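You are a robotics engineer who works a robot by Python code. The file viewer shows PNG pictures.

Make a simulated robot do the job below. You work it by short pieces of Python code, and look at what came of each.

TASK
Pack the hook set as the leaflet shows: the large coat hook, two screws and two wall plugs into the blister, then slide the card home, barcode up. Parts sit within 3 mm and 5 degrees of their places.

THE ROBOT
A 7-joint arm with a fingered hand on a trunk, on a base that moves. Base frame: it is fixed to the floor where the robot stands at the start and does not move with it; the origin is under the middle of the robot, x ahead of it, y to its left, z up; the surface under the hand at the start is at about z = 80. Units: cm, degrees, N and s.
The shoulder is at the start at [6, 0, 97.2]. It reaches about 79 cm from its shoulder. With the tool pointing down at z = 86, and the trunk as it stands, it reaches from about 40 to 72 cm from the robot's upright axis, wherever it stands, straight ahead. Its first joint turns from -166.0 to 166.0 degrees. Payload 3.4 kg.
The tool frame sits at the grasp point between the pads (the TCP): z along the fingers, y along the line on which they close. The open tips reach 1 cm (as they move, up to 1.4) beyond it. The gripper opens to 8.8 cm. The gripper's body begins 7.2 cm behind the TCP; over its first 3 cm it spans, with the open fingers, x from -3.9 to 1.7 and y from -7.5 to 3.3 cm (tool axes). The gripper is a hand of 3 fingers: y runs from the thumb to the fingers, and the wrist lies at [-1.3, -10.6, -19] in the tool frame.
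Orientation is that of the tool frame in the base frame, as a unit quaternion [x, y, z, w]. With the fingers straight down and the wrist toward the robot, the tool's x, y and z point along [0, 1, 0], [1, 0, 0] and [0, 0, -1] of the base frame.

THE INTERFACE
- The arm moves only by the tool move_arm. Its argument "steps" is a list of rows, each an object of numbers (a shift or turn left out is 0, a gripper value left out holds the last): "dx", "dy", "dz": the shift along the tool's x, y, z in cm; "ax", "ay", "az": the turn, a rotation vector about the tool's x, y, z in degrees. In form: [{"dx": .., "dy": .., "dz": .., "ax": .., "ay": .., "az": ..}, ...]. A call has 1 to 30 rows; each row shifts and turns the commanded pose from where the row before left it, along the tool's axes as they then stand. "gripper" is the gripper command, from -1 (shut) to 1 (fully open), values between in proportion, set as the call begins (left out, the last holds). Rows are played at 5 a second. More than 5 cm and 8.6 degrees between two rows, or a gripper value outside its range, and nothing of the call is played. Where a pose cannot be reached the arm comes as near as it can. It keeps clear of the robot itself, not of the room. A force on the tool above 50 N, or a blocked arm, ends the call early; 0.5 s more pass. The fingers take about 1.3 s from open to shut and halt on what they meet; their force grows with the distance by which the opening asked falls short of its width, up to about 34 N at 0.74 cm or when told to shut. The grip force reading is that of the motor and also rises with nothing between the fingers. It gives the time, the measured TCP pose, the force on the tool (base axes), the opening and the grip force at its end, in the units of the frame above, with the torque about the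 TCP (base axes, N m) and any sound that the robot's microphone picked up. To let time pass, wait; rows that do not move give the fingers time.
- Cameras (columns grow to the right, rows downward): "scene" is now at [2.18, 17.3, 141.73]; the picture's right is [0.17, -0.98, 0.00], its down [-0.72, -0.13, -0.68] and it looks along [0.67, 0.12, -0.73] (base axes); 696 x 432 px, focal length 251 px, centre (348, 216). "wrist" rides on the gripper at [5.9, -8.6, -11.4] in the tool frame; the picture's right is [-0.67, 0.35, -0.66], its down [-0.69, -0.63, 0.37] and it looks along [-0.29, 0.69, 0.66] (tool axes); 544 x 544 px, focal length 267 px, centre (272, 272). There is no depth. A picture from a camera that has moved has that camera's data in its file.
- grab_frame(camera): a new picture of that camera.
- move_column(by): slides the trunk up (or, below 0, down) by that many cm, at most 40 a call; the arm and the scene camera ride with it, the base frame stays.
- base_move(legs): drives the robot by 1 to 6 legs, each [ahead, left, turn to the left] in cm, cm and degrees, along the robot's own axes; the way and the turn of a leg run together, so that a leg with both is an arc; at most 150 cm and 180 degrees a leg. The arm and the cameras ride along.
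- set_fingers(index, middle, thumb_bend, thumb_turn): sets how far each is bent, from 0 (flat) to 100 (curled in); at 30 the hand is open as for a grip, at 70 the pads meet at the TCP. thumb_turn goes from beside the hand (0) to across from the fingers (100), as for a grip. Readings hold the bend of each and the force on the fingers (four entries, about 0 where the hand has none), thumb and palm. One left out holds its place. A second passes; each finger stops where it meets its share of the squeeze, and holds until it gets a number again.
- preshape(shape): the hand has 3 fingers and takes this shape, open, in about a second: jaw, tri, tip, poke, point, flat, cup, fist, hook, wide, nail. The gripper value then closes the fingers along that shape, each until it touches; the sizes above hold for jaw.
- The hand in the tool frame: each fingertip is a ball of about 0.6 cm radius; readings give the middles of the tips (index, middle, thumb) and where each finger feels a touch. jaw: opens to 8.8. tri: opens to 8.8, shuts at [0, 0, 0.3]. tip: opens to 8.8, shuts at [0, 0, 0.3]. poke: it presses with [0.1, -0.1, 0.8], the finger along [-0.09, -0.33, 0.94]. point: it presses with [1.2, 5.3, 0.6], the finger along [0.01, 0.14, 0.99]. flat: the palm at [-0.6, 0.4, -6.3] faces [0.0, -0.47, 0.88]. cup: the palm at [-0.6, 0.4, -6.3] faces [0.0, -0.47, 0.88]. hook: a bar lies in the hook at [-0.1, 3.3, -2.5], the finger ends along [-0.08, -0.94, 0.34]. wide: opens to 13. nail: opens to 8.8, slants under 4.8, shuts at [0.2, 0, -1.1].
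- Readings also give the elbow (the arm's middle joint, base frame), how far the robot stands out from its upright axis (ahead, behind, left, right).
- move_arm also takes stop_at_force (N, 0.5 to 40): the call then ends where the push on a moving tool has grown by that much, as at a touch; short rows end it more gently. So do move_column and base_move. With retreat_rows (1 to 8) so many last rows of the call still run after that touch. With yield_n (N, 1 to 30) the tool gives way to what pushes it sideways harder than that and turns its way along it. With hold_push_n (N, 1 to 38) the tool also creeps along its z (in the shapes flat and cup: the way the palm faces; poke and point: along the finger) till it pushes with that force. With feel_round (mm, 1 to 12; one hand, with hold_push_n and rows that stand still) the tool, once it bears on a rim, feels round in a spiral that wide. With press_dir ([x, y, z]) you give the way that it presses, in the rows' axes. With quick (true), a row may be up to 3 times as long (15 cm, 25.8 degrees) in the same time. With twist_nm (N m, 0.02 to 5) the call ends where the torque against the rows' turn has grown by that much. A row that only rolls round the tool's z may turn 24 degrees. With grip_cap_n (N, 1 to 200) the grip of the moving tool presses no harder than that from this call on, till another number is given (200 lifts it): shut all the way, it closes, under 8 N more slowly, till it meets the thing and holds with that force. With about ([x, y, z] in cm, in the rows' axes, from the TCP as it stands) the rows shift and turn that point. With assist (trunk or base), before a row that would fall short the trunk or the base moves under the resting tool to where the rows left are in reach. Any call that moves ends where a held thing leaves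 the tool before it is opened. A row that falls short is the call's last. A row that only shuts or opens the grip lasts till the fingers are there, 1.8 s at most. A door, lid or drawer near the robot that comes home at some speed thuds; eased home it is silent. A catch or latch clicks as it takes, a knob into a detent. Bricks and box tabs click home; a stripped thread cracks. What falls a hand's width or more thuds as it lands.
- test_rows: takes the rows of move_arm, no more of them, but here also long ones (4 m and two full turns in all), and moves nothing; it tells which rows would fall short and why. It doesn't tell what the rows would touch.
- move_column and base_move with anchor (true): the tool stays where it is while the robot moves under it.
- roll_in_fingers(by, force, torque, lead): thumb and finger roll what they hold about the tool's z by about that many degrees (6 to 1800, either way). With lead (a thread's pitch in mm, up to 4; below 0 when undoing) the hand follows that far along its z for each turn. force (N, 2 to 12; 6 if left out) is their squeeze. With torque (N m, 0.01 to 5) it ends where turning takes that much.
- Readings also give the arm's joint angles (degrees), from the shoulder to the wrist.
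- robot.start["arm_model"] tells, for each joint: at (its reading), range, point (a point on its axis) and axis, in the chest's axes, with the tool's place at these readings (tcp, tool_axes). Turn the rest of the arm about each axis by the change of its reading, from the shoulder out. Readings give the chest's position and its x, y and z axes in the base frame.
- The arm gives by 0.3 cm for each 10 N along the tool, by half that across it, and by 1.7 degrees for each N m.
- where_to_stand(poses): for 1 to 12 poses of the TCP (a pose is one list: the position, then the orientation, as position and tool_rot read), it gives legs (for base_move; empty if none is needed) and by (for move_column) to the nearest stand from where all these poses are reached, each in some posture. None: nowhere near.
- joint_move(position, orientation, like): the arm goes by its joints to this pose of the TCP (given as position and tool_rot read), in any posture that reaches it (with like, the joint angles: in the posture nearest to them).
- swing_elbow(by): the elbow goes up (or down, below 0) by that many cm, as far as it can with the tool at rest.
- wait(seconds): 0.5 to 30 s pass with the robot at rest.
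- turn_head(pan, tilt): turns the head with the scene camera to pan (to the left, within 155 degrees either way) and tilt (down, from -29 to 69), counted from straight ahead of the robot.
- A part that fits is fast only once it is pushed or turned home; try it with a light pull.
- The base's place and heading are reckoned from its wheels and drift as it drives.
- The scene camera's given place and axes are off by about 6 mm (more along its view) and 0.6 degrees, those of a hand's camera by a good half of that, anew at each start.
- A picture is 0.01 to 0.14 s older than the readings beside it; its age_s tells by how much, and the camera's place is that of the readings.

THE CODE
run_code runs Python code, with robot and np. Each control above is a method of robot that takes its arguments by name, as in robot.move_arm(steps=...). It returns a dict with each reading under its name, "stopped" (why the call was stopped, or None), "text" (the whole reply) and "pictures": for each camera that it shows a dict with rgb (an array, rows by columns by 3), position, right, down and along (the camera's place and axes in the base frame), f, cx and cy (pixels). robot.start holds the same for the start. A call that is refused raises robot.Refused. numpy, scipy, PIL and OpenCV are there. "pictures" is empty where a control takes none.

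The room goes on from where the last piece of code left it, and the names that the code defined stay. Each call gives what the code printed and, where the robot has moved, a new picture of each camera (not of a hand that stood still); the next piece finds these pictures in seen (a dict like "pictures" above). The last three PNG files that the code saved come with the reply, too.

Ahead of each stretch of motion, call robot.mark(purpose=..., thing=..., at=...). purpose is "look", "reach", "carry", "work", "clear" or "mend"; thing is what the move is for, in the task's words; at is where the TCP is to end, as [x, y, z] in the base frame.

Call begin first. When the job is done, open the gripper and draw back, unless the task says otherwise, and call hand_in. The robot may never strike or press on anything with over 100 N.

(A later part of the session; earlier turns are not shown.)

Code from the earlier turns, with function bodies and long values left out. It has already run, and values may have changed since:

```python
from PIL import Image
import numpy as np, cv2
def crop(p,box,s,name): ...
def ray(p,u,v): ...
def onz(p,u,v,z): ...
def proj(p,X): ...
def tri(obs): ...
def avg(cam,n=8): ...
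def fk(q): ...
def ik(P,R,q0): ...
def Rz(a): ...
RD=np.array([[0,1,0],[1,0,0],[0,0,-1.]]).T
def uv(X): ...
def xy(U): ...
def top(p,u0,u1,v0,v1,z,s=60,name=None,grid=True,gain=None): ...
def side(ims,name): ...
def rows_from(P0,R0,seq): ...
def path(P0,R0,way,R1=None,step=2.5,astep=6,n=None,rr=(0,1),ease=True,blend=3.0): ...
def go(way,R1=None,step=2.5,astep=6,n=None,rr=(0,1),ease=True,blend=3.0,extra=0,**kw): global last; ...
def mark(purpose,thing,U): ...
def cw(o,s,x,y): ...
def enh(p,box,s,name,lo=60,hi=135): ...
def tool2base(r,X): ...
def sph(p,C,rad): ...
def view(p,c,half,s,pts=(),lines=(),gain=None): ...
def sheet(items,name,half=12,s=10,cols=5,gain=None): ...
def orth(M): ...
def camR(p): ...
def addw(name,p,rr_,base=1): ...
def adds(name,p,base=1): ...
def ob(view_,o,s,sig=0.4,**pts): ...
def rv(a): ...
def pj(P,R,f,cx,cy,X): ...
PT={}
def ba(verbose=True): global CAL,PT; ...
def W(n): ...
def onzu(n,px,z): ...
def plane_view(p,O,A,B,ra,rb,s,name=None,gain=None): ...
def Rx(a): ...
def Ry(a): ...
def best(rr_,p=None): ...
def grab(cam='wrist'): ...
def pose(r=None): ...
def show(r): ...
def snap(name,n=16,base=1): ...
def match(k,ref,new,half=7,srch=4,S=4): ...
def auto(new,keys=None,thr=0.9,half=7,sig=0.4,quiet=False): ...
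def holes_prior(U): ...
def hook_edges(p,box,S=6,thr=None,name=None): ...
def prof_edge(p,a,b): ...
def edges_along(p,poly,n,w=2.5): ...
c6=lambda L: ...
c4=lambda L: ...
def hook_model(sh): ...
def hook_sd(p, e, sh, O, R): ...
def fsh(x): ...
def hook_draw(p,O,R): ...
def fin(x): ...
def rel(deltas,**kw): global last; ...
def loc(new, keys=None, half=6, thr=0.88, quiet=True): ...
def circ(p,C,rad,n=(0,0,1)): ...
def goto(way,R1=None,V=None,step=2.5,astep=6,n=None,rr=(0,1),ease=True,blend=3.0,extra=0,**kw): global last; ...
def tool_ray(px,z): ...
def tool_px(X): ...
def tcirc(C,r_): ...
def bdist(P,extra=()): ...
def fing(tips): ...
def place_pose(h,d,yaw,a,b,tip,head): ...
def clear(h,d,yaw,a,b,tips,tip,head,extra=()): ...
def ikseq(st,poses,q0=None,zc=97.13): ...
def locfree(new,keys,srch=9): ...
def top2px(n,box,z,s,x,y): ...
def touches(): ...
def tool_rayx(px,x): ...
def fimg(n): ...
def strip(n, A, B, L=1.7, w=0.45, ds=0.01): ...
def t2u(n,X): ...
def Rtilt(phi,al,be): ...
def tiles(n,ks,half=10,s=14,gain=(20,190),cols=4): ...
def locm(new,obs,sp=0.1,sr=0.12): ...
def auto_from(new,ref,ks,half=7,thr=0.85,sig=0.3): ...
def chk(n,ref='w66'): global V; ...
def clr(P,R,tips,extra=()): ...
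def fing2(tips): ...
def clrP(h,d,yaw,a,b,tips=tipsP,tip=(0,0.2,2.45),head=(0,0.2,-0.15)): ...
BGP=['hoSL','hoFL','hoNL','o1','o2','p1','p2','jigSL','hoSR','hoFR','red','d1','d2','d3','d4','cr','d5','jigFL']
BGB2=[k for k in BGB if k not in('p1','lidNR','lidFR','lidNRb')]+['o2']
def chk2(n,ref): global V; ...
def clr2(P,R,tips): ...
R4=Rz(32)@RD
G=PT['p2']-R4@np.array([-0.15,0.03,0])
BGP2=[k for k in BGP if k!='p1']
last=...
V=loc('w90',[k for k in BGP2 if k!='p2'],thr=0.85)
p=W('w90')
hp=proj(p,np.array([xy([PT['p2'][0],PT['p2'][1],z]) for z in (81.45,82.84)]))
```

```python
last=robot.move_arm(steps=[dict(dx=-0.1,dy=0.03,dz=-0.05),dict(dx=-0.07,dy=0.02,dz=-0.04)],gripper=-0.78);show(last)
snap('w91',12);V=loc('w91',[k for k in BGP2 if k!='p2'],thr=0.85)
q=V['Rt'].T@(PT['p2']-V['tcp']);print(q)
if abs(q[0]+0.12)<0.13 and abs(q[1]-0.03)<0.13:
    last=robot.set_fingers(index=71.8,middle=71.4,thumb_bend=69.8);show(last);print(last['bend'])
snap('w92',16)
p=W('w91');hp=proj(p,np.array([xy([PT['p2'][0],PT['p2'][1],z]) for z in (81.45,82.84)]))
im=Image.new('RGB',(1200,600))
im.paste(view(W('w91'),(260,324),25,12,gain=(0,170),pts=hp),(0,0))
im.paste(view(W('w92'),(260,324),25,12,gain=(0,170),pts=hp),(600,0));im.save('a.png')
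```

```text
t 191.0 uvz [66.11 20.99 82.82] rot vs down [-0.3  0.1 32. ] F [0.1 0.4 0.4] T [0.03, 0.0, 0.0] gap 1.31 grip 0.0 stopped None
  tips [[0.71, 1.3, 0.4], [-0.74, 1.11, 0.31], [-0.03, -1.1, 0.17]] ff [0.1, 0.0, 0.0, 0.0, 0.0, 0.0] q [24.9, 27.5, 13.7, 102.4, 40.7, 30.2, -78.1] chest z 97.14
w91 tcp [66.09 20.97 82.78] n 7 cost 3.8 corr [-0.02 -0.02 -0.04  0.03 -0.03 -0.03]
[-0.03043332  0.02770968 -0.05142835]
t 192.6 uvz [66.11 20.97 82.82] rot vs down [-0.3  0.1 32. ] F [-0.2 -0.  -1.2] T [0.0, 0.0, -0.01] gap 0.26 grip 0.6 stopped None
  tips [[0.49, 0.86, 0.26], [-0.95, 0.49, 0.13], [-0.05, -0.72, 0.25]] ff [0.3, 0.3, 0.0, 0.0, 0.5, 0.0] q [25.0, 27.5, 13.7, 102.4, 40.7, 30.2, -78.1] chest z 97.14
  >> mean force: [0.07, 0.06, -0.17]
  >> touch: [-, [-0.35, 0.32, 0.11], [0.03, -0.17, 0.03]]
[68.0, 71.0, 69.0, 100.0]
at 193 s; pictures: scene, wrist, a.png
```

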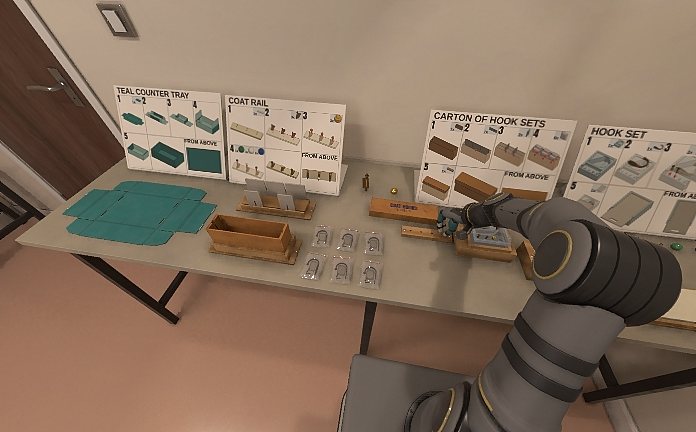

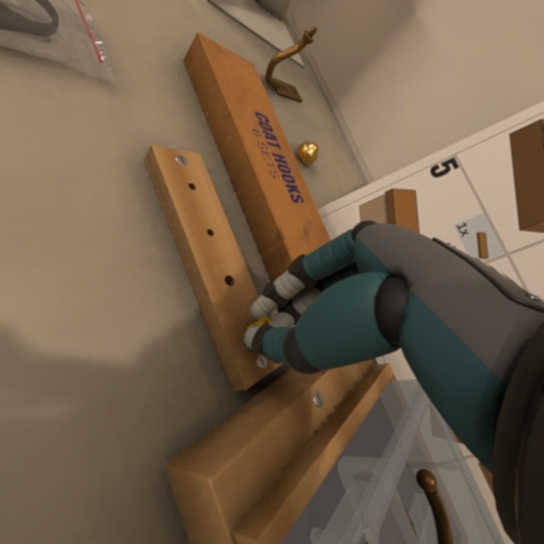

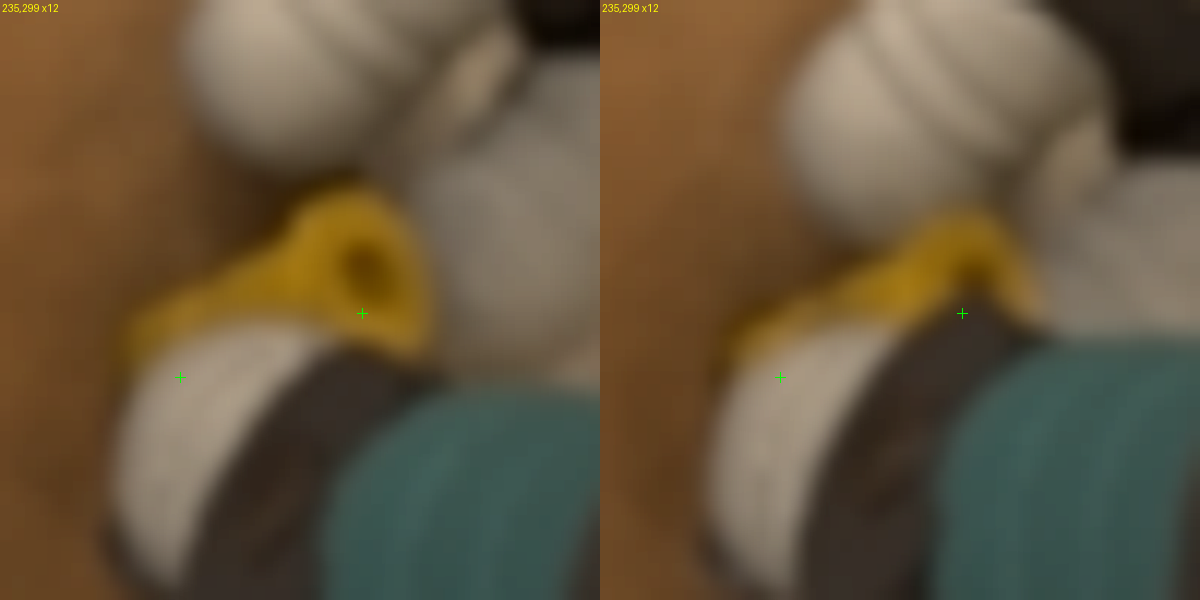

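```python
last=robot.move_arm(steps=[dict(dz=0.1),dict(dz=0.08),dict(dx=0.0),dict(dx=0.0),dict(dx=0.0)]);show(last);print(last['bend'])
snap('w93',16);V=loc('w93',[k for k in BGP2 if k!='p2'],thr=0.85)
print(V['Rt'].T@(PT['p2']-V['tcp']))
p=W('w93');hp=proj(p,np.array([xy([PT['p2'][0],PT['p2'][1],z]) for z in (81.45,82.84)]))
view(p,(260,324),25,18,gain=(0,170),pts=hp).save('a.png')
```

```text
t 193.7 uvz [66.1  20.92 82.57] rot vs down [-0.3  0.1 32. ] F [ 0.6  0.4 -0.3] T [-0.03, -0.03, 0.0] gap 0.09 grip 0.7 stopped None
  tips [[0.48, 0.35, 0.2], [-0.88, 0.33, 0.14], [-0.15, -1.14, 0.31]] ff [0.9, 0.4, 0.1, 0.1, 0.4, 0.0] q [25.1, 27.7, 13.8, 102.4, 40.8, 30.0, -78.4] chest z 97.14
  >> mean force: [-0.11, 0.57, 0.27]
  >> touch: [[0.13, 0.12, 0.21], -, [-0.2, -0.62, -0.02]]
[71.0, 71.0, 69.0, 100.0]
w93 tcp [66.08 20.97 82.63] n 7 cost 4.4 corr [-0.03  0.05  0.06  0.06 -0.02 -0.03]
[-0.02854889  0.03362239 -0.19994434]
at 194 s; pictures: scene, wrist, a.png
```

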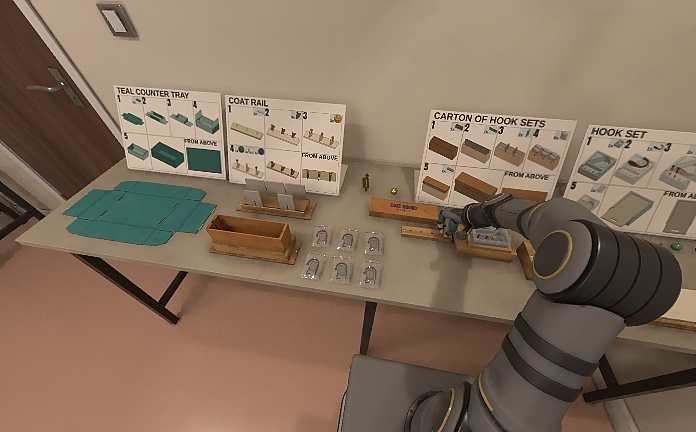

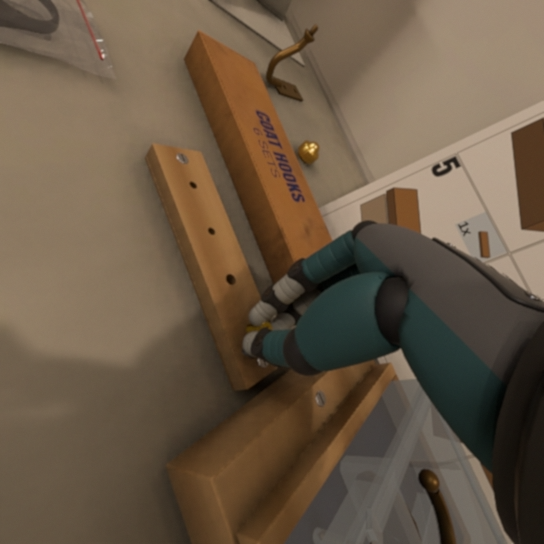

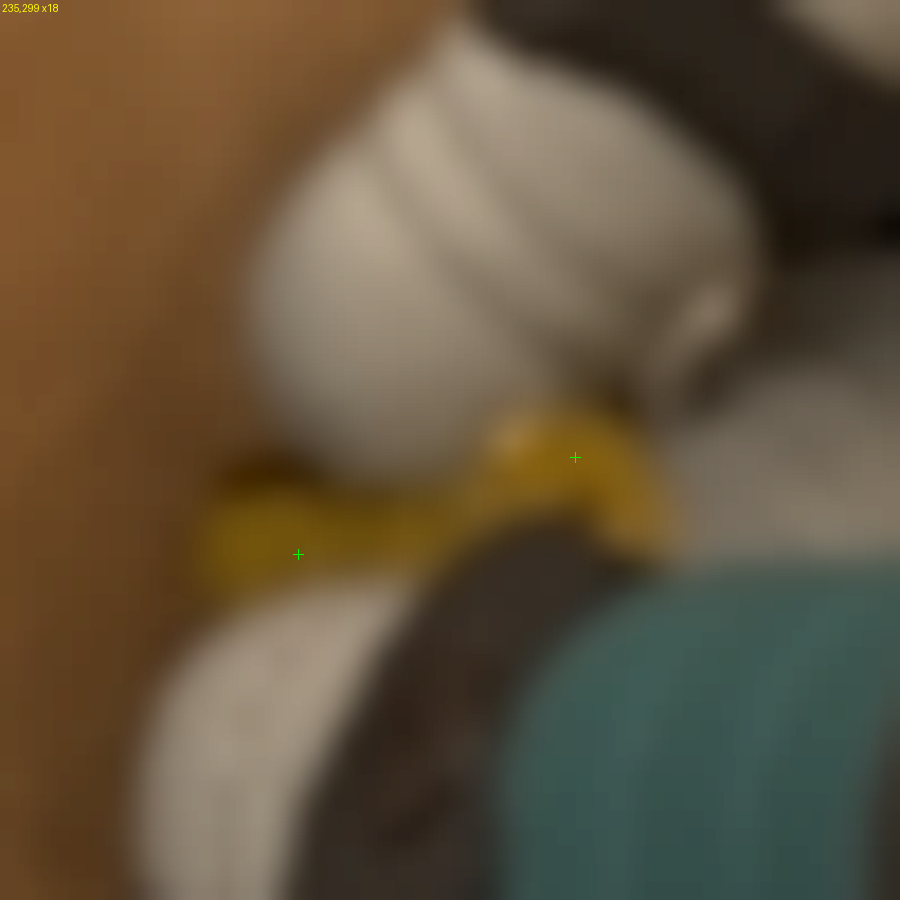

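```python
mark('carry','wall plug',[63.2,7.0,87.3])
last=robot.move_arm(steps=[dict(dx=0.1,dy=0.12,dz=-0.12),dict(dx=0.04,dy=0.05,dz=-0.33),dict(dz=-0.5),dict(dz=-0.55),dict(dz=-0.45),dict(dx=0.0),dict(dx=0.0)]);show(last);print(last['bend'])
snap('w94',20);V=loc('w94',[k for k in BGP2 if k!='p2'],thr=0.85)
print(V['Rt'].T@(PT['p2']-V['tcp']))
pp=tool_px(np.array([[-0.19,-0.15,2.1],[-0.19,-0.15,-0.25]]));print(pp)
view(W('w94'),(256,330),28,17,gain=(10,170),pts=pp).save('a.png')
```

```text
t 195.2 uvz [66.13 21.17 84.59] rot vs down [-0.3  0.2 31.9] F [ 0.2 -0.6  0.3] T [0.01, 0.0, 0.01] gap 0.01 grip 1.2 stopped None
  tips [[0.5, 0.57, 0.29], [-0.94, 0.35, 0.34], [0.12, -0.76, 0.37]] ff [1.1, 0.5, 0.1, 0.0, 1.0, 0.1] q [23.8, 25.3, 12.8, 101.7, 39.1, 32.3, -75.0] chest z 97.14
  >> mean force: [0.33, 0.2, 0.23]
  >> touch: [[0.06, 0.28, 0.07], [-0.39, 0.29, 0.12], [-0.14, -0.18, 0.2]]
[70.0, 71.0, 69.0, 100.0]
w94 tcp [66.11 21.2  84.58] n 9 cost 4.5 corr [-0.03  0.02 -0.01 -0.01 -0.03  0.03]
[-0.20258433 -0.10445097  1.75410551]
[[243.04713804 337.23318529]
 [268.19675103 328.67322047]]
at 195 s; pictures: scene, wrist, a.png
```

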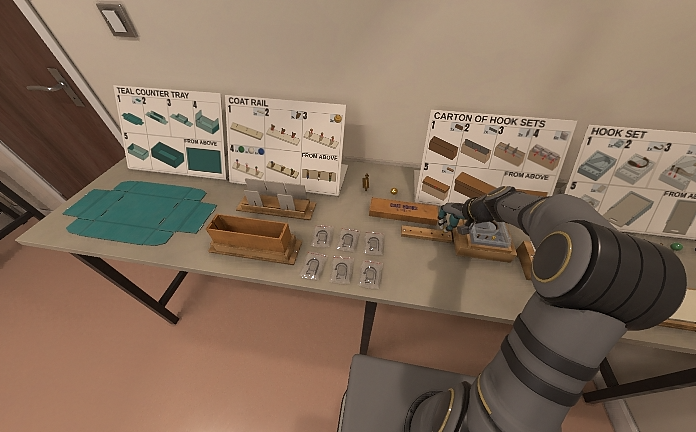

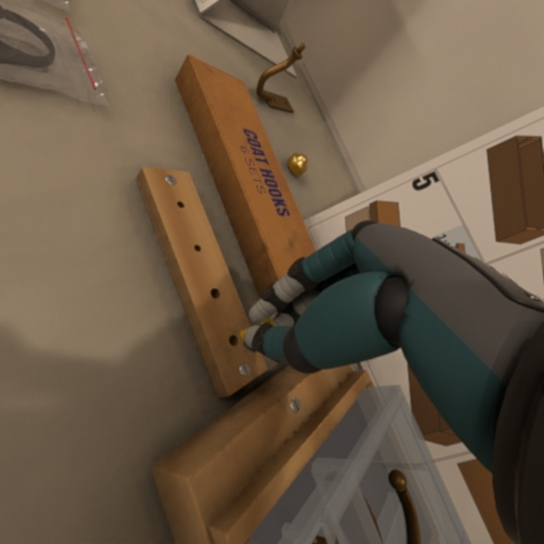

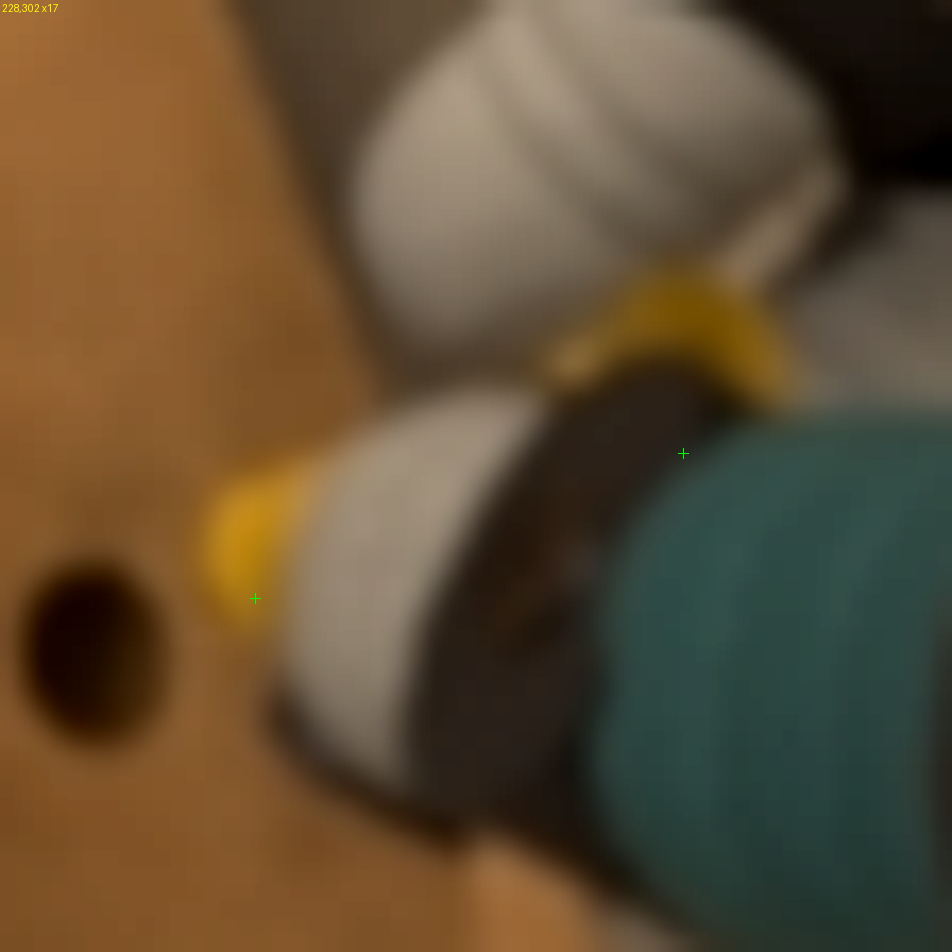

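```python
for z in (-0.3,-0.2,-0.1,0): print(tool_ray((268.2,325.0),z).round(2),tool_ray((270.7,328.3),z-0.1).round(2))
for z in (2.1,2.2,2.3): print(tool_ray((244.0,334.3),z).round(2))
tipT=tool_ray((244.0,334.3),2.22);headT=tool_ray((268.2,325.0),-0.18);tips4=last['fingertips']
res=[]
for y in range(20,66,3):
  for a in (0,-3,-5,-7):
    for b in (-4,-2,0,2,4):
        c=clrP(PT['h4'],0.7,y,a,b,tips4,tipT,headT);res.append((round(c.min(),2),y,a,b,c.round(2)))
for a in (0,-3,-5,-7):
    print(sorted([r for r in res if r[2]==a],key=lambda r:-r[0])[:3])
```

```text
[-0.07 -0.01 -0.3 ] [-0.24 -0.13 -0.4 ]
[-0.12  0.07 -0.2 ] [-0.29 -0.05 -0.3 ]
[-0.18  0.14 -0.1 ] [-0.35  0.02 -0.2 ]
[-0.23  0.22 -0.  ] [-0.41  0.1  -0.1 ]
[-0.15  0.05  2.1 ]
[-0.2   0.11  2.2 ]
[-0.25  0.17  2.3 ]
[(np.float64(-0.09), 38, 0, -4, array([ 0.56, -0.07, -0.09])), (np.float64(-0.09), 38, 0, -2, array([ 0.57, -0.07, -0.09])), (np.float64(-0.1), 35, 0, 0, array([ 0.57, -0.1 , -0.07]))]
[(np.float64(-0.02), 38, -3, -2, array([ 0.5 ,  0.  , -0.02])), (np.float64(-0.03), 35, -3, -2, array([ 0.5 , -0.03, -0.02])), (np.float64(-0.03), 35, -3, 0, array([ 0.5 , -0.03,  0.01]))]
[(np.float64(0.02), 35, -5, 0, array([0.45, 0.02, 0.06])), (np.float64(0.02), 35, -5, 2, array([0.45, 0.02, 0.03])), (np.float64(0.01), 35, -5, 4, array([0.45, 0.02, 0.01]))]
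[(np.float64(0.07), 35, -7, 0, array([0.4 , 0.07, 0.07])), (np.float64(0.07), 35, -7, 2, array([0.4 , 0.07, 0.09])), (np.float64(0.07), 35, -7, 4, array([0.4 , 0.07, 0.07]))]
at 195 s; pictures: none, as the robot has not moved
```

```python
tipT=tool_ray((244.0,334.3),2.25);headT=tool_ray((268.2,325.0),-0.15)
H4=PT['h4']+[0.0,-0.04,0]
P4,R4=place_pose(H4,-0.8,36,-5,0,tipT,headT);print(P4)
seq=path(V['tcp'],V['Rt'],[[66,20.8,88.5],[64.6,15.5,91.4],[P4[0],P4[1]+0.5,91.1],P4],R4,step=1.1,blend=3)
rows=rows_from(V['tcp'],V['Rt'],seq);t=robot.test_rows(steps=rows)['text'];print(t)
if t.startswith('every'):
    last=robot.move_arm(steps=rows);show(last)
    snap('w95',24)
    BGB3=['red','d1','d2','d3','d4','cr','d5','hoSR','hoFR','jigSL','jigFL','o1','o2','hoSL','hoFL']
    V=loc('w95',BGB3,thr=0.85)
    p=W('w95');hp=proj(p,np.array([xy(PT[k]) for k in('h1','h2','h3','h4')]));print(hp)
    view(p,(238,335),20,24,gain=(20,170),pts=hp).save('a.png')
    view(p,(225,285),60,8,gain=(20,190),pts=np.r_[hp,proj(p,np.array([xy(PT[k]+[0,0,1.02]) for k in('h1','h2')]))]).save('b.png')
    print(V['tcp']+V['Rt']@tipT-H4)
```

```text
[62.90658102  7.1340353  88.90823598]
every row is in reach
fingertips at the last pose, as now bent (base frame): [[58.7, 24.8, 88.4], [59.7, 23.8, 88.5], [58.2, 23.4, 88.5]]
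t 199.3 uvz [62.92  7.01 88.76] rot vs down [-4.7  1.2 36.1] F [-0.8 -0.1 -0.3] T [-0.02, 0.0, -0.01] gap 0.01 grip 1.7 stopped None
  tips [[0.5, 0.51, 0.36], [-0.94, 0.35, 0.34], [0.12, -0.76, 0.37]] ff [0.9, 0.5, 0.1, 0.0, 0.9, 0.1] q [36.8, 25.4, 6.9, 91.7, 35.7, 50.9, -88.3] chest z 97.14
  >> touch: [[0.12, 0.27, 0.09], [-0.37, 0.28, 0.13], [-0.09, -0.16, 0.23]]
w95 tcp [62.92  7.   88.75] n 10 cost 5.0 corr [ 0.01 -0.   -0.01 -0.01 -0.01 -0.  ]
[[213.19525751 245.90407874]
 [221.11020735 274.35823199]
 [229.12686128 304.08657512]
 [237.48305936 334.38381217]]
[ 0.00288285 -0.03710032  0.63380341]
at 199 s; pictures: scene, wrist, a.png, b.png
```

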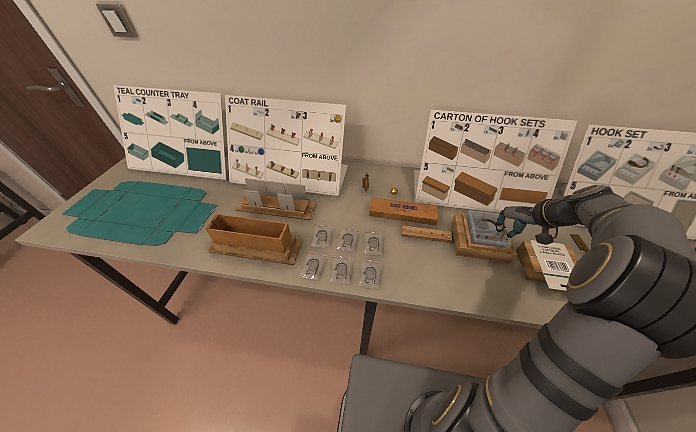

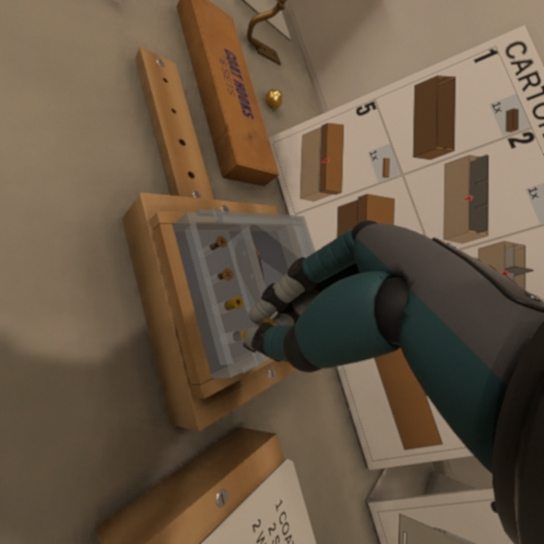

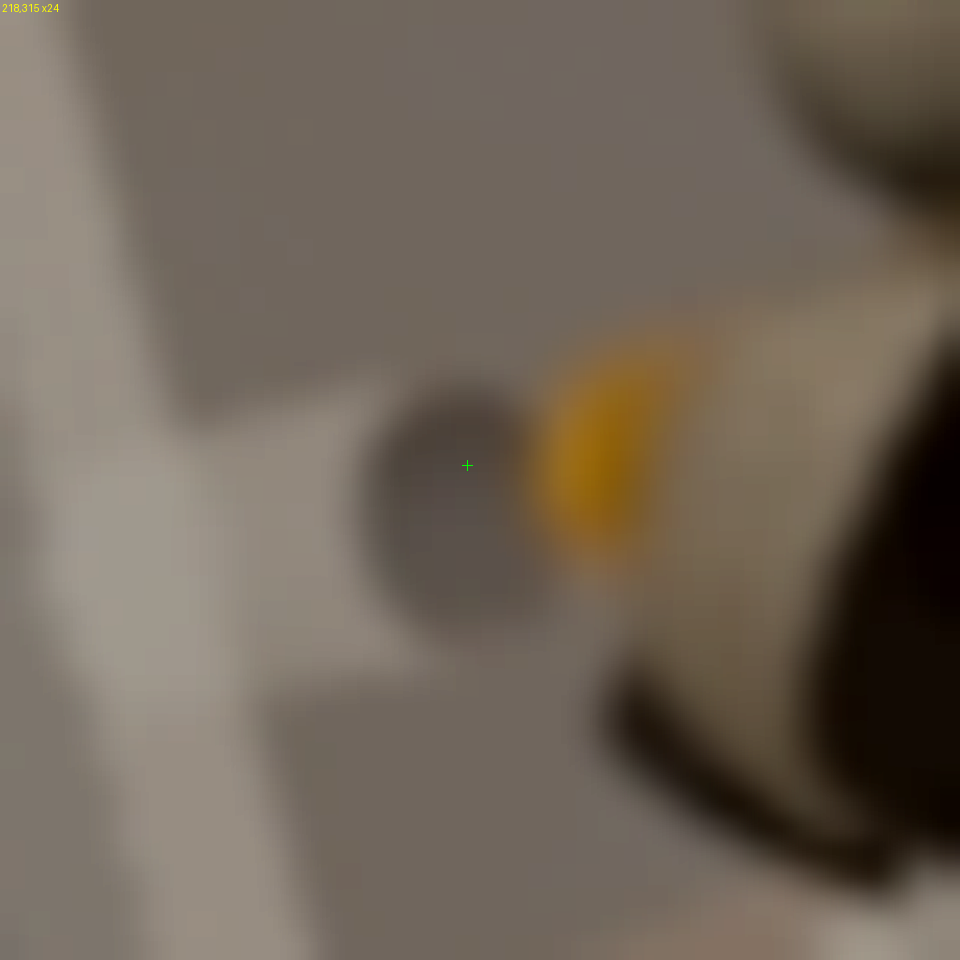

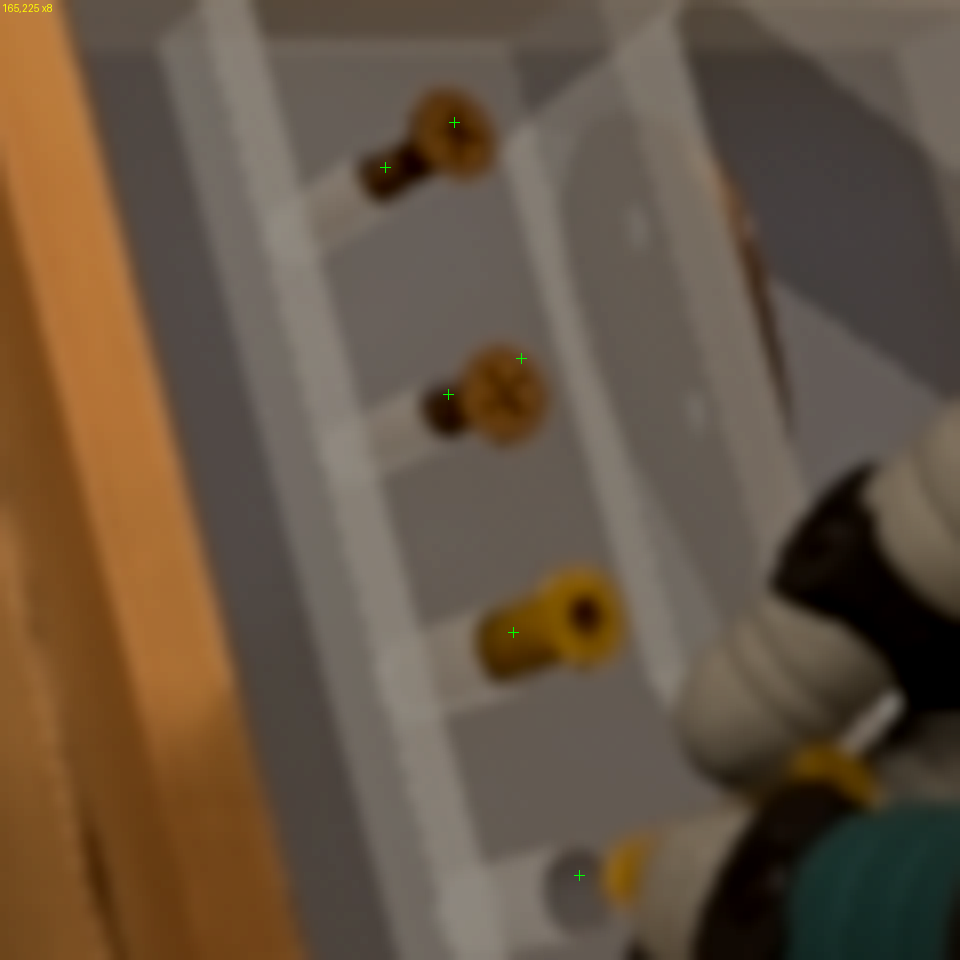

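```python
Hh=onzu('w95',(237.4,336.2),85.88);print(Hh)
tipT=tool_ray((244.1,334.0),2.25)
d=Hh-(V['tcp']+V['Rt']@tipT);print(d,V['Rt'].T@d)
mark('work','wall plug',V['tcp']+d+[0,-0.05,-0.65])
r=rel([d*0.3,d*0.3,d*0.25,d*0.2],stop_at_force=1.4)
BGB2=BGB3
chk2('w96','w95')
```

```text
[63.13077439  6.69063792 85.88      ]
[-0.05967472 -0.04255426 -0.63280454] [ 0.04500611 -0.04469161  0.63386957]
t 200.5 uvz [62.91  7.06 88.21] rot vs down [-4.7  1.3 36. ] F [1.  0.6 0.4] T [0.01, 0.0, -0.02] gap 0.01 grip 1.1 stopped None
  tips [[0.5, 0.51, 0.36], [-0.94, 0.35, 0.34], [0.12, -0.76, 0.37]] ff [1.0, 0.4, 0.0, 0.0, 0.9, 0.0] q [36.9, 25.7, 7.0, 92.2, 36.0, 50.2, -88.8] chest z 97.14
  >> touch: [[0.08, 0.29, 0.16], [-0.32, 0.24, 0.07], [-0.12, -0.19, 0.17]]
w96 tcp [62.92  7.04 88.24] n 10 cost 4.6 corr [ 0.01 -0.01  0.03  0.01 -0.03 -0.  ]
[0.05367008 0.07967994 0.12630889] [[242.53357501 335.76534378]]
at 200 s; pictures: scene, wrist, a.png
```

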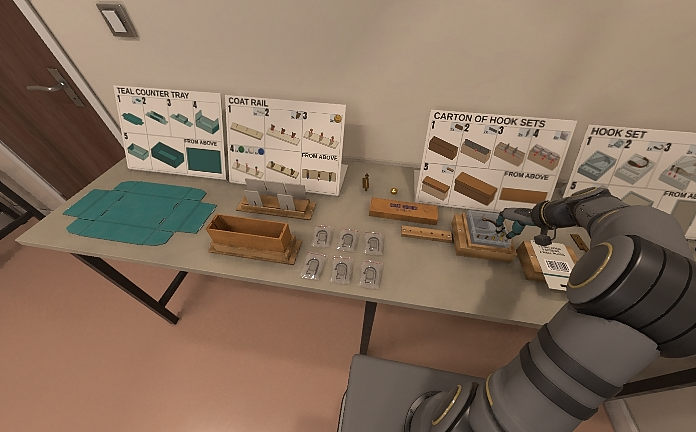

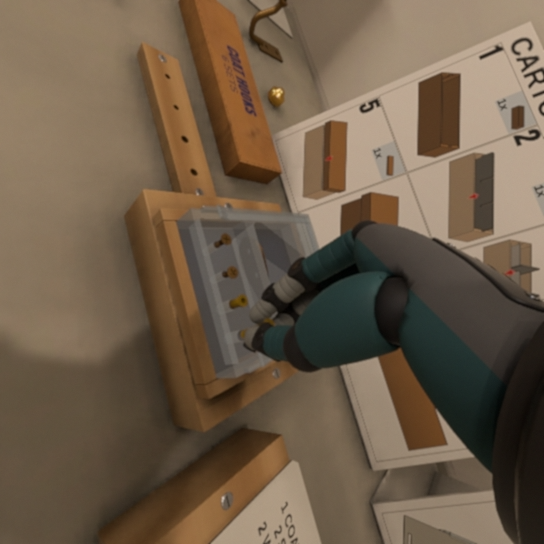

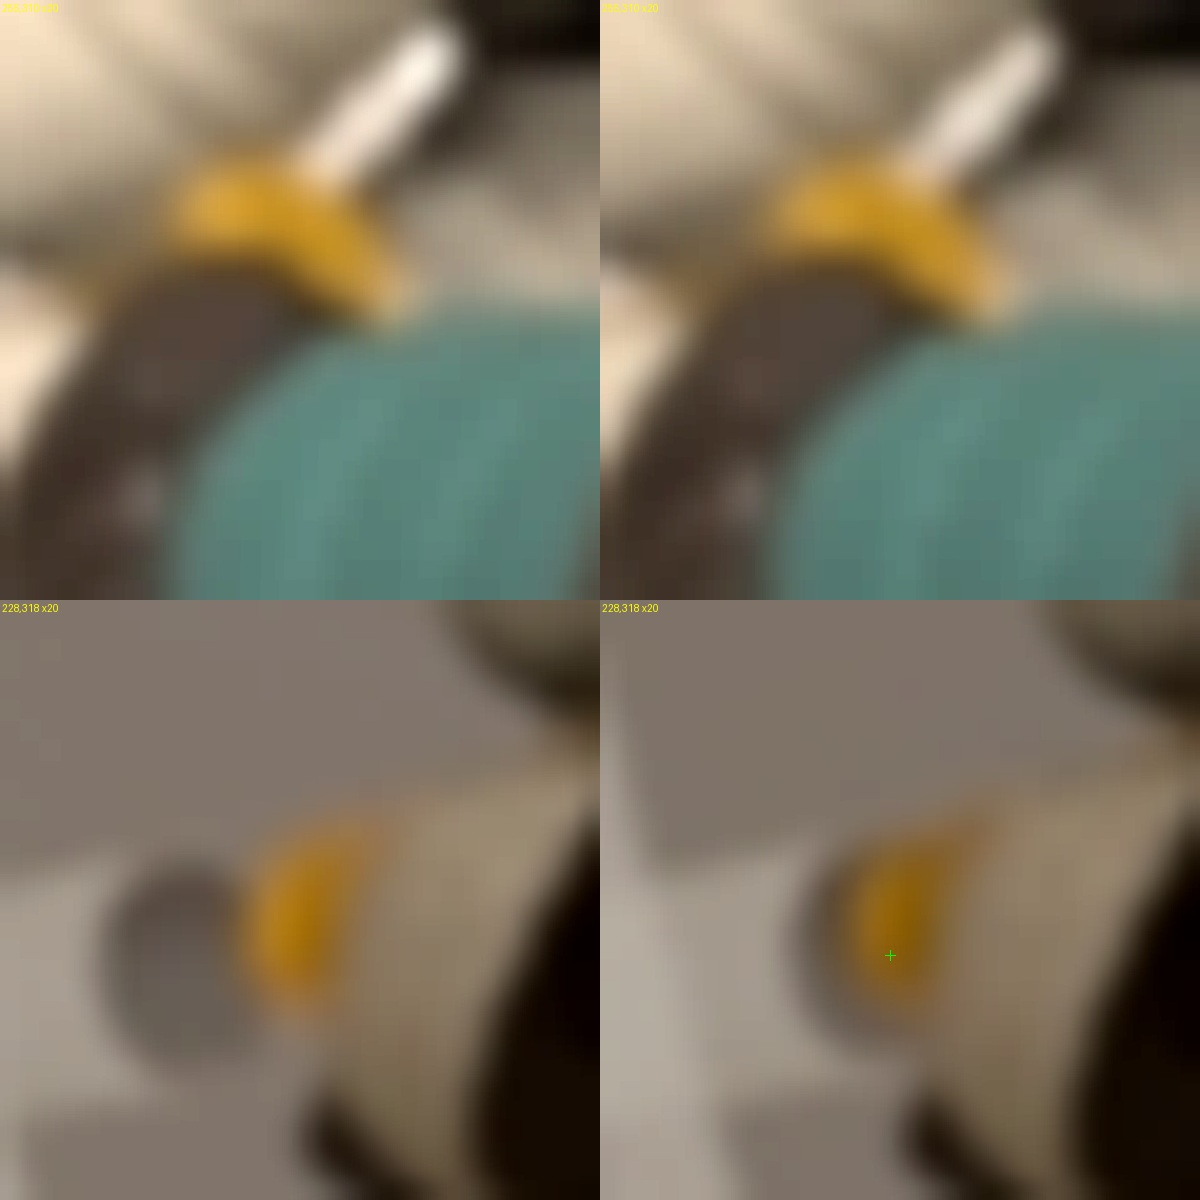

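```python
az=V['Rt'][:,2]
r=rel([az*0.14+[-0.01,-0.03,0],az*0.14+[0,-0.01,0],az*0.14,az*0.12],stop_at_force=1.5)
chk2('w97','w96')
```

```text
t 201.6 uvz [63.    6.86 87.64] rot vs down [-4.7  1.3 36.1] F [-0.2  0.5 -0.4] T [0.02, 0.02, 0.02] gap 0.01 grip 1.0 stopped None
  tips [[0.5, 0.51, 0.36], [-0.94, 0.35, 0.34], [0.12, -0.76, 0.37]] ff [0.9, 0.6, 0.0, 0.0, 0.9, 0.0] q [37.1, 26.4, 7.1, 92.3, 36.3, 49.6, -89.5] chest z 97.14
  >> touch: [[0.09, 0.25, 0.27], [-0.36, 0.21, 0.21], [-0.08, -0.16, 0.04]]
w97 tcp [62.96  6.88 87.65] n 10 cost 6.2 corr [-0.04  0.01  0.01  0.02  0.    0.  ]
[ 0.09997017 -0.07922386 -0.46308131] [[247.22723371 332.18529847]]
at 202 s; pictures: scene, wrist, a.png
```

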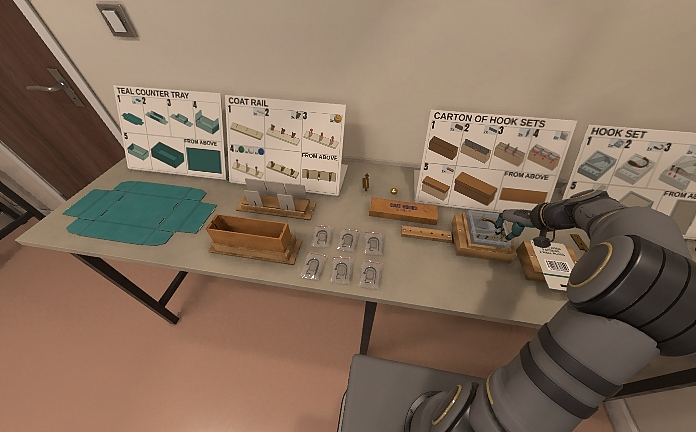

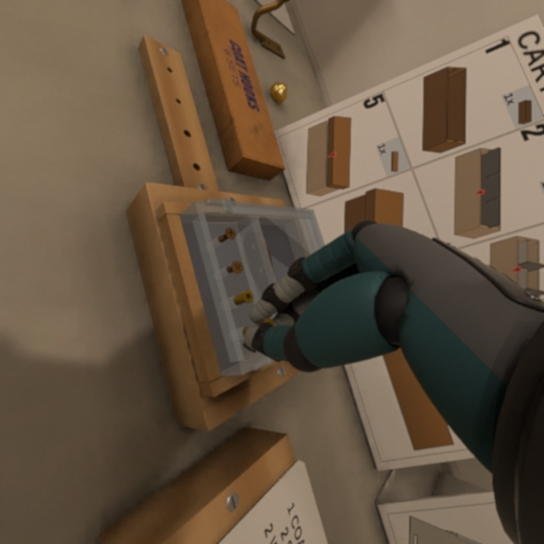

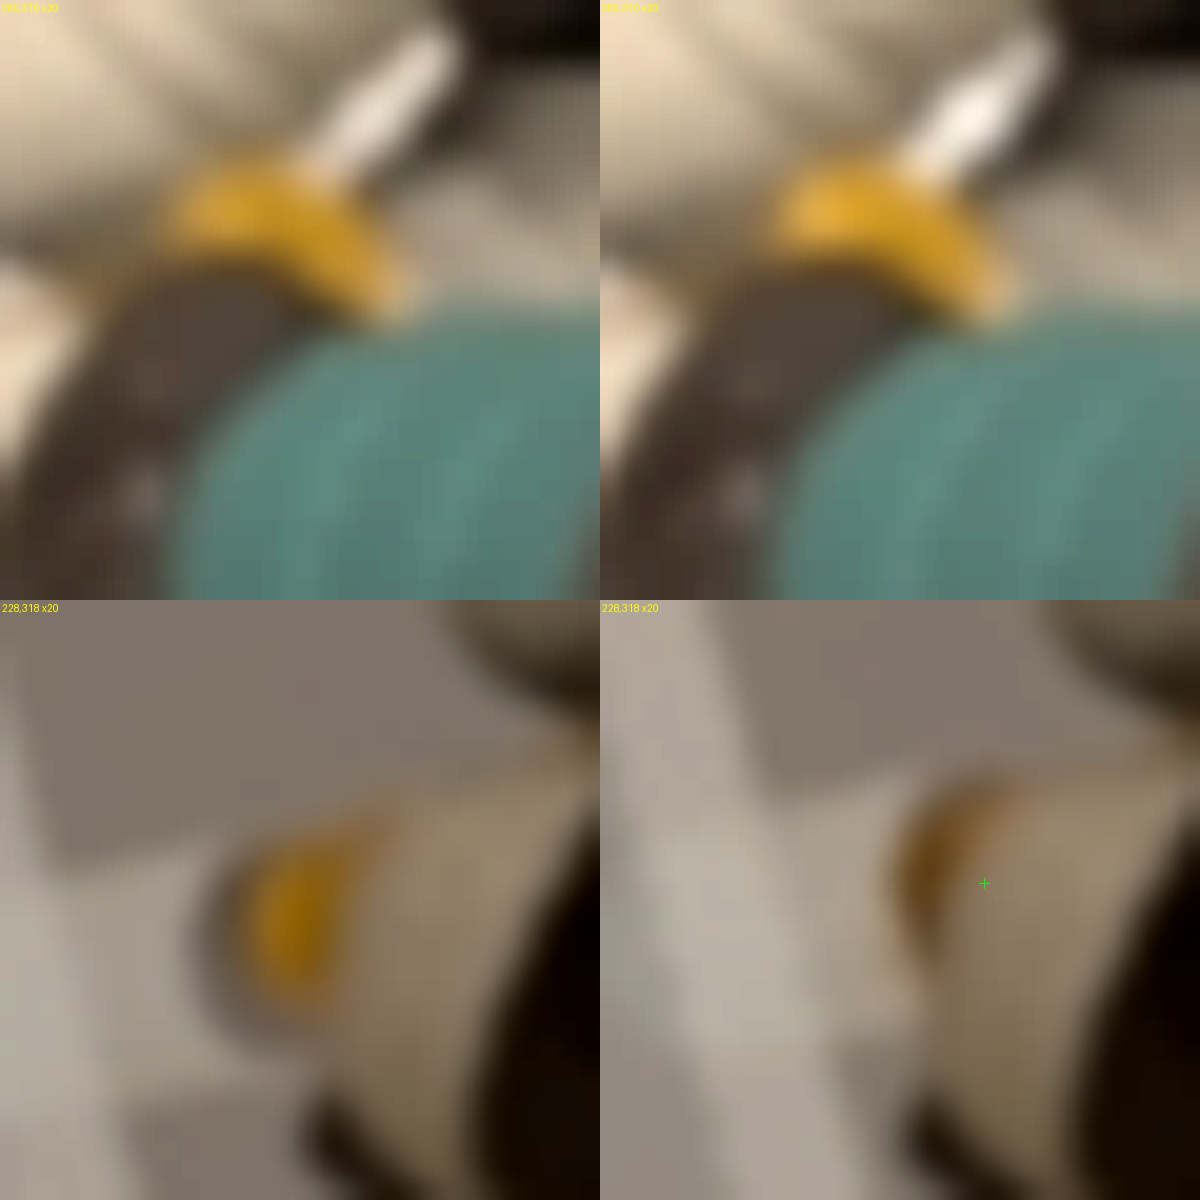

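```python
r=rel([[-0.03,0.03,-0.12],[-0.02,0.02,-0.12],[0,0,-0.11]],stop_at_force=1.5)
chk2('w98','w97')
for tips in (last['fingertips'],[[0.6,1.1,0.33],[-0.9,0.7,0.33],[0.05,-0.9,0.3]],[[0.6,1.1,0.33],[-0.9,0.9,0.33],[0.05,-0.8,0.3]]): print(clr2(V['tcp']+[0,0.08,0],V['Rt'],tips))
print(V['Rt'].T@(Hh+[0,0,1.3]-V['tcp']))
```

```text
t 202.6 uvz [62.86  6.83 87.29] rot vs down [-4.6  1.3 36.1] F [-1.   0.9 -0.3] T [0.02, -0.01, 0.01] gap 0.01 grip 1.4 stopped None
  tips [[0.5, 0.51, 0.36], [-0.94, 0.35, 0.34], [0.12, -0.76, 0.37]] ff [0.9, 0.5, 0.1, 0.1, 0.8, 0.1] q [37.2, 26.8, 7.2, 92.6, 36.5, 49.1, -90.1] chest z 97.14
  >> touch: [[0.15, 0.36, 0.15], [-0.36, 0.16, 0.19], [-0.08, -0.35, 0.16]]
w98 tcp [62.9   6.8  87.28] n 10 cost 7.5 corr [ 0.04 -0.02 -0.01 -0.01 -0.04 -0.01]
[ 0.04039895 -0.15484298 -0.83227956] [[251.49189968 329.84589701]]
[ 0.28 -0.02 -0.05]
[ 0.28  0.07 -0.05]
[ 0.28 -0.07 -0.08]
[-0.2190649   0.12156559  0.11205042]
at 203 s; pictures: scene, wrist, a.png
```

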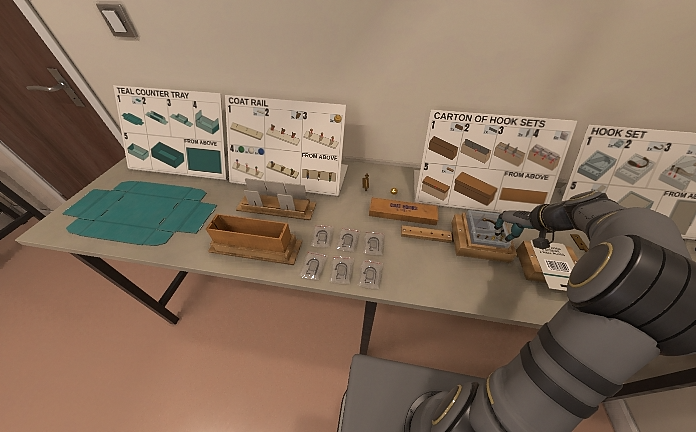

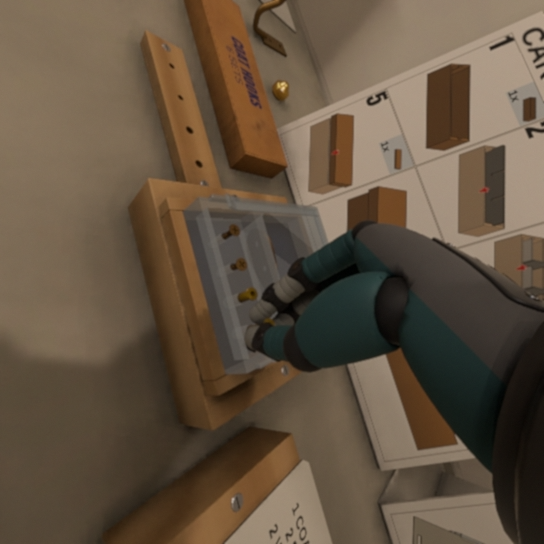

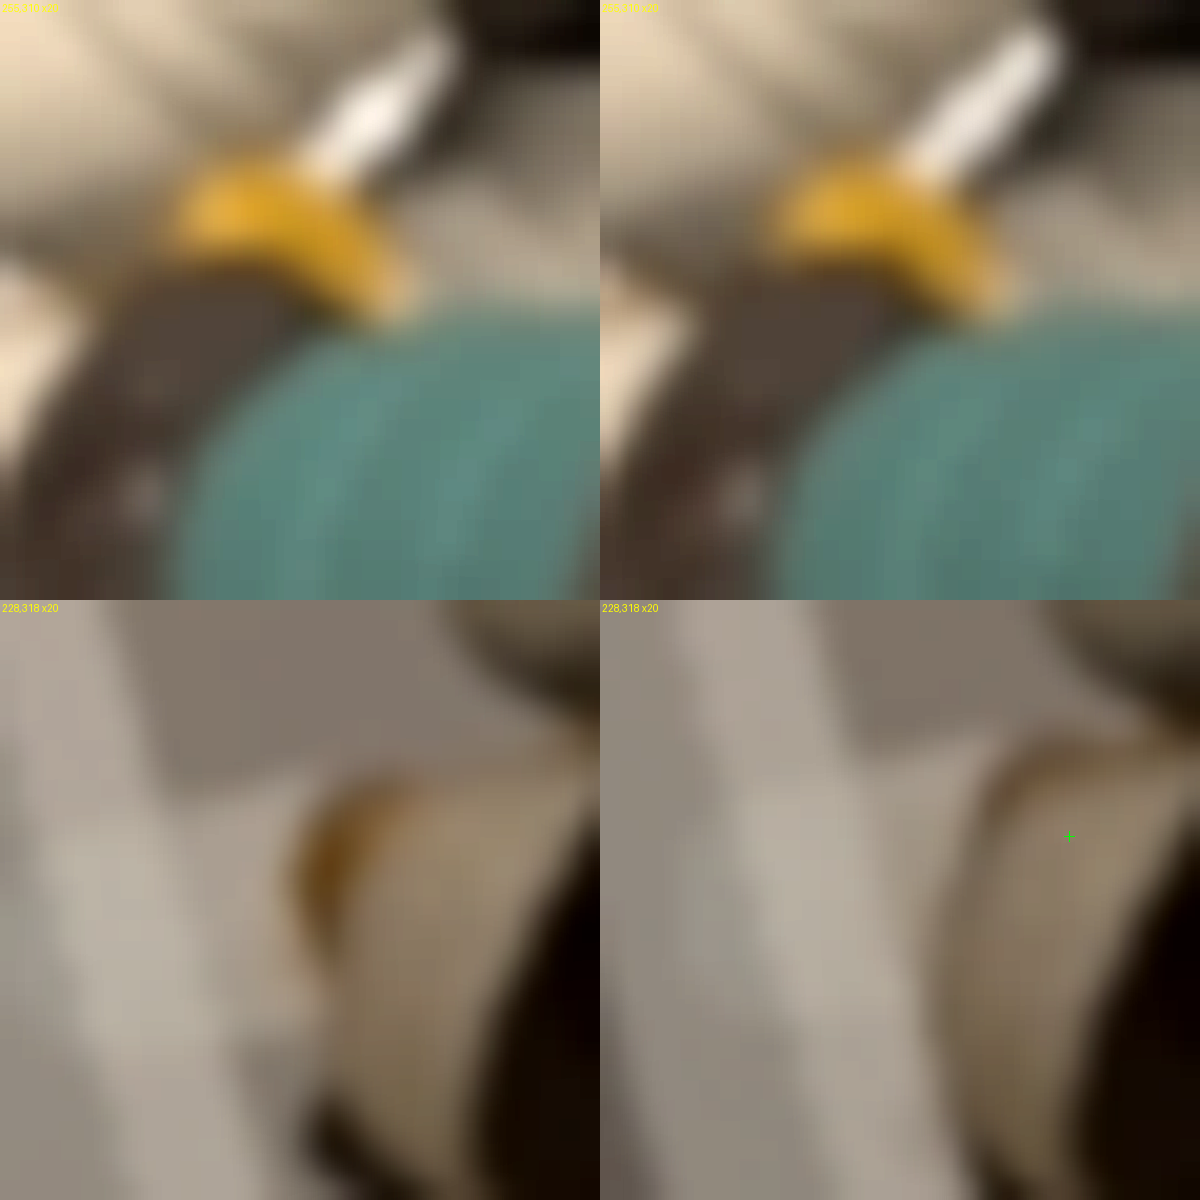

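```python
mark('clear','wall plug',[62.9,7.0,89.6])
last=robot.set_fingers(index=66.3,middle=67,thumb_bend=68.6);show(last);print(last['bend'])
r=rel([[0.0,0.08,0.08],[0.0,0.03,0.17]],stop_at_force=2.0)
snap('w99',20);V=loc('w99',BGB2,thr=0.85)
p=W('w99');hp=proj(p,np.array([xy([Hh[0],Hh[1],z]) for z in (85.88,86.75)]))
view(p,(255,318),34,14,gain=(0,160),pts=hp).save('a.png')
```

```text
t 204.7 uvz [62.99  7.   87.23] rot vs down [-4.8  1.2 36. ] F [ 0.4 -0.3  1.3] T [0.0, -0.06, 0.0] gap 0.39 grip 1.5 stopped None
  tips [[0.53, 0.96, 0.25], [-0.91, 0.7, 0.26], [0.11, -0.8, 0.34]] ff [0.0, 2.1, 0.0, 0.1, 1.5, 0.0] q [37.1, 26.7, 7.3, 92.7, 36.5, 48.9, -90.0] chest z 97.14
  >> mean force: [0.18, -0.2, 0.85]
  >> touch: [-, [-1.05, 1.57, 0.17], [0.3, -1.42, 0.46]]
[67.0, 70.0, 69.0, 100.0]
t 206.0 uvz [62.95  7.   87.51] rot vs down [-4.7  1.3 36. ] F [ 1.1 -0.7  0.5] T [0.01, 0.01, 0.03] gap 0.48 grip 0.5 stopped stopped in row 2: the held thing left the tool; the commanded pose is now the measured one
  tips [[0.53, 0.96, 0.25], [-0.94, 0.83, 0.22], [-0.04, -1.03, 0.18]] ff [0.0, 0.1, 0.1, 0.0, 1.3, 0.0] q [37.0, 26.4, 7.2, 92.7, 36.3, 49.2, -89.7] chest z 97.14
  >> touch: [-, -, [0.28, -1.59, 0.53]]
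  >> stopped in row 2: the held thing left the tool; the commanded pose is now the measured one
w99 tcp [62.9   7.01 87.52] n 9 cost 2.4 corr [-0.05 -0.    0.01  0.01 -0.    0.03]
at 206 s; pictures: scene, wrist, a.png
```

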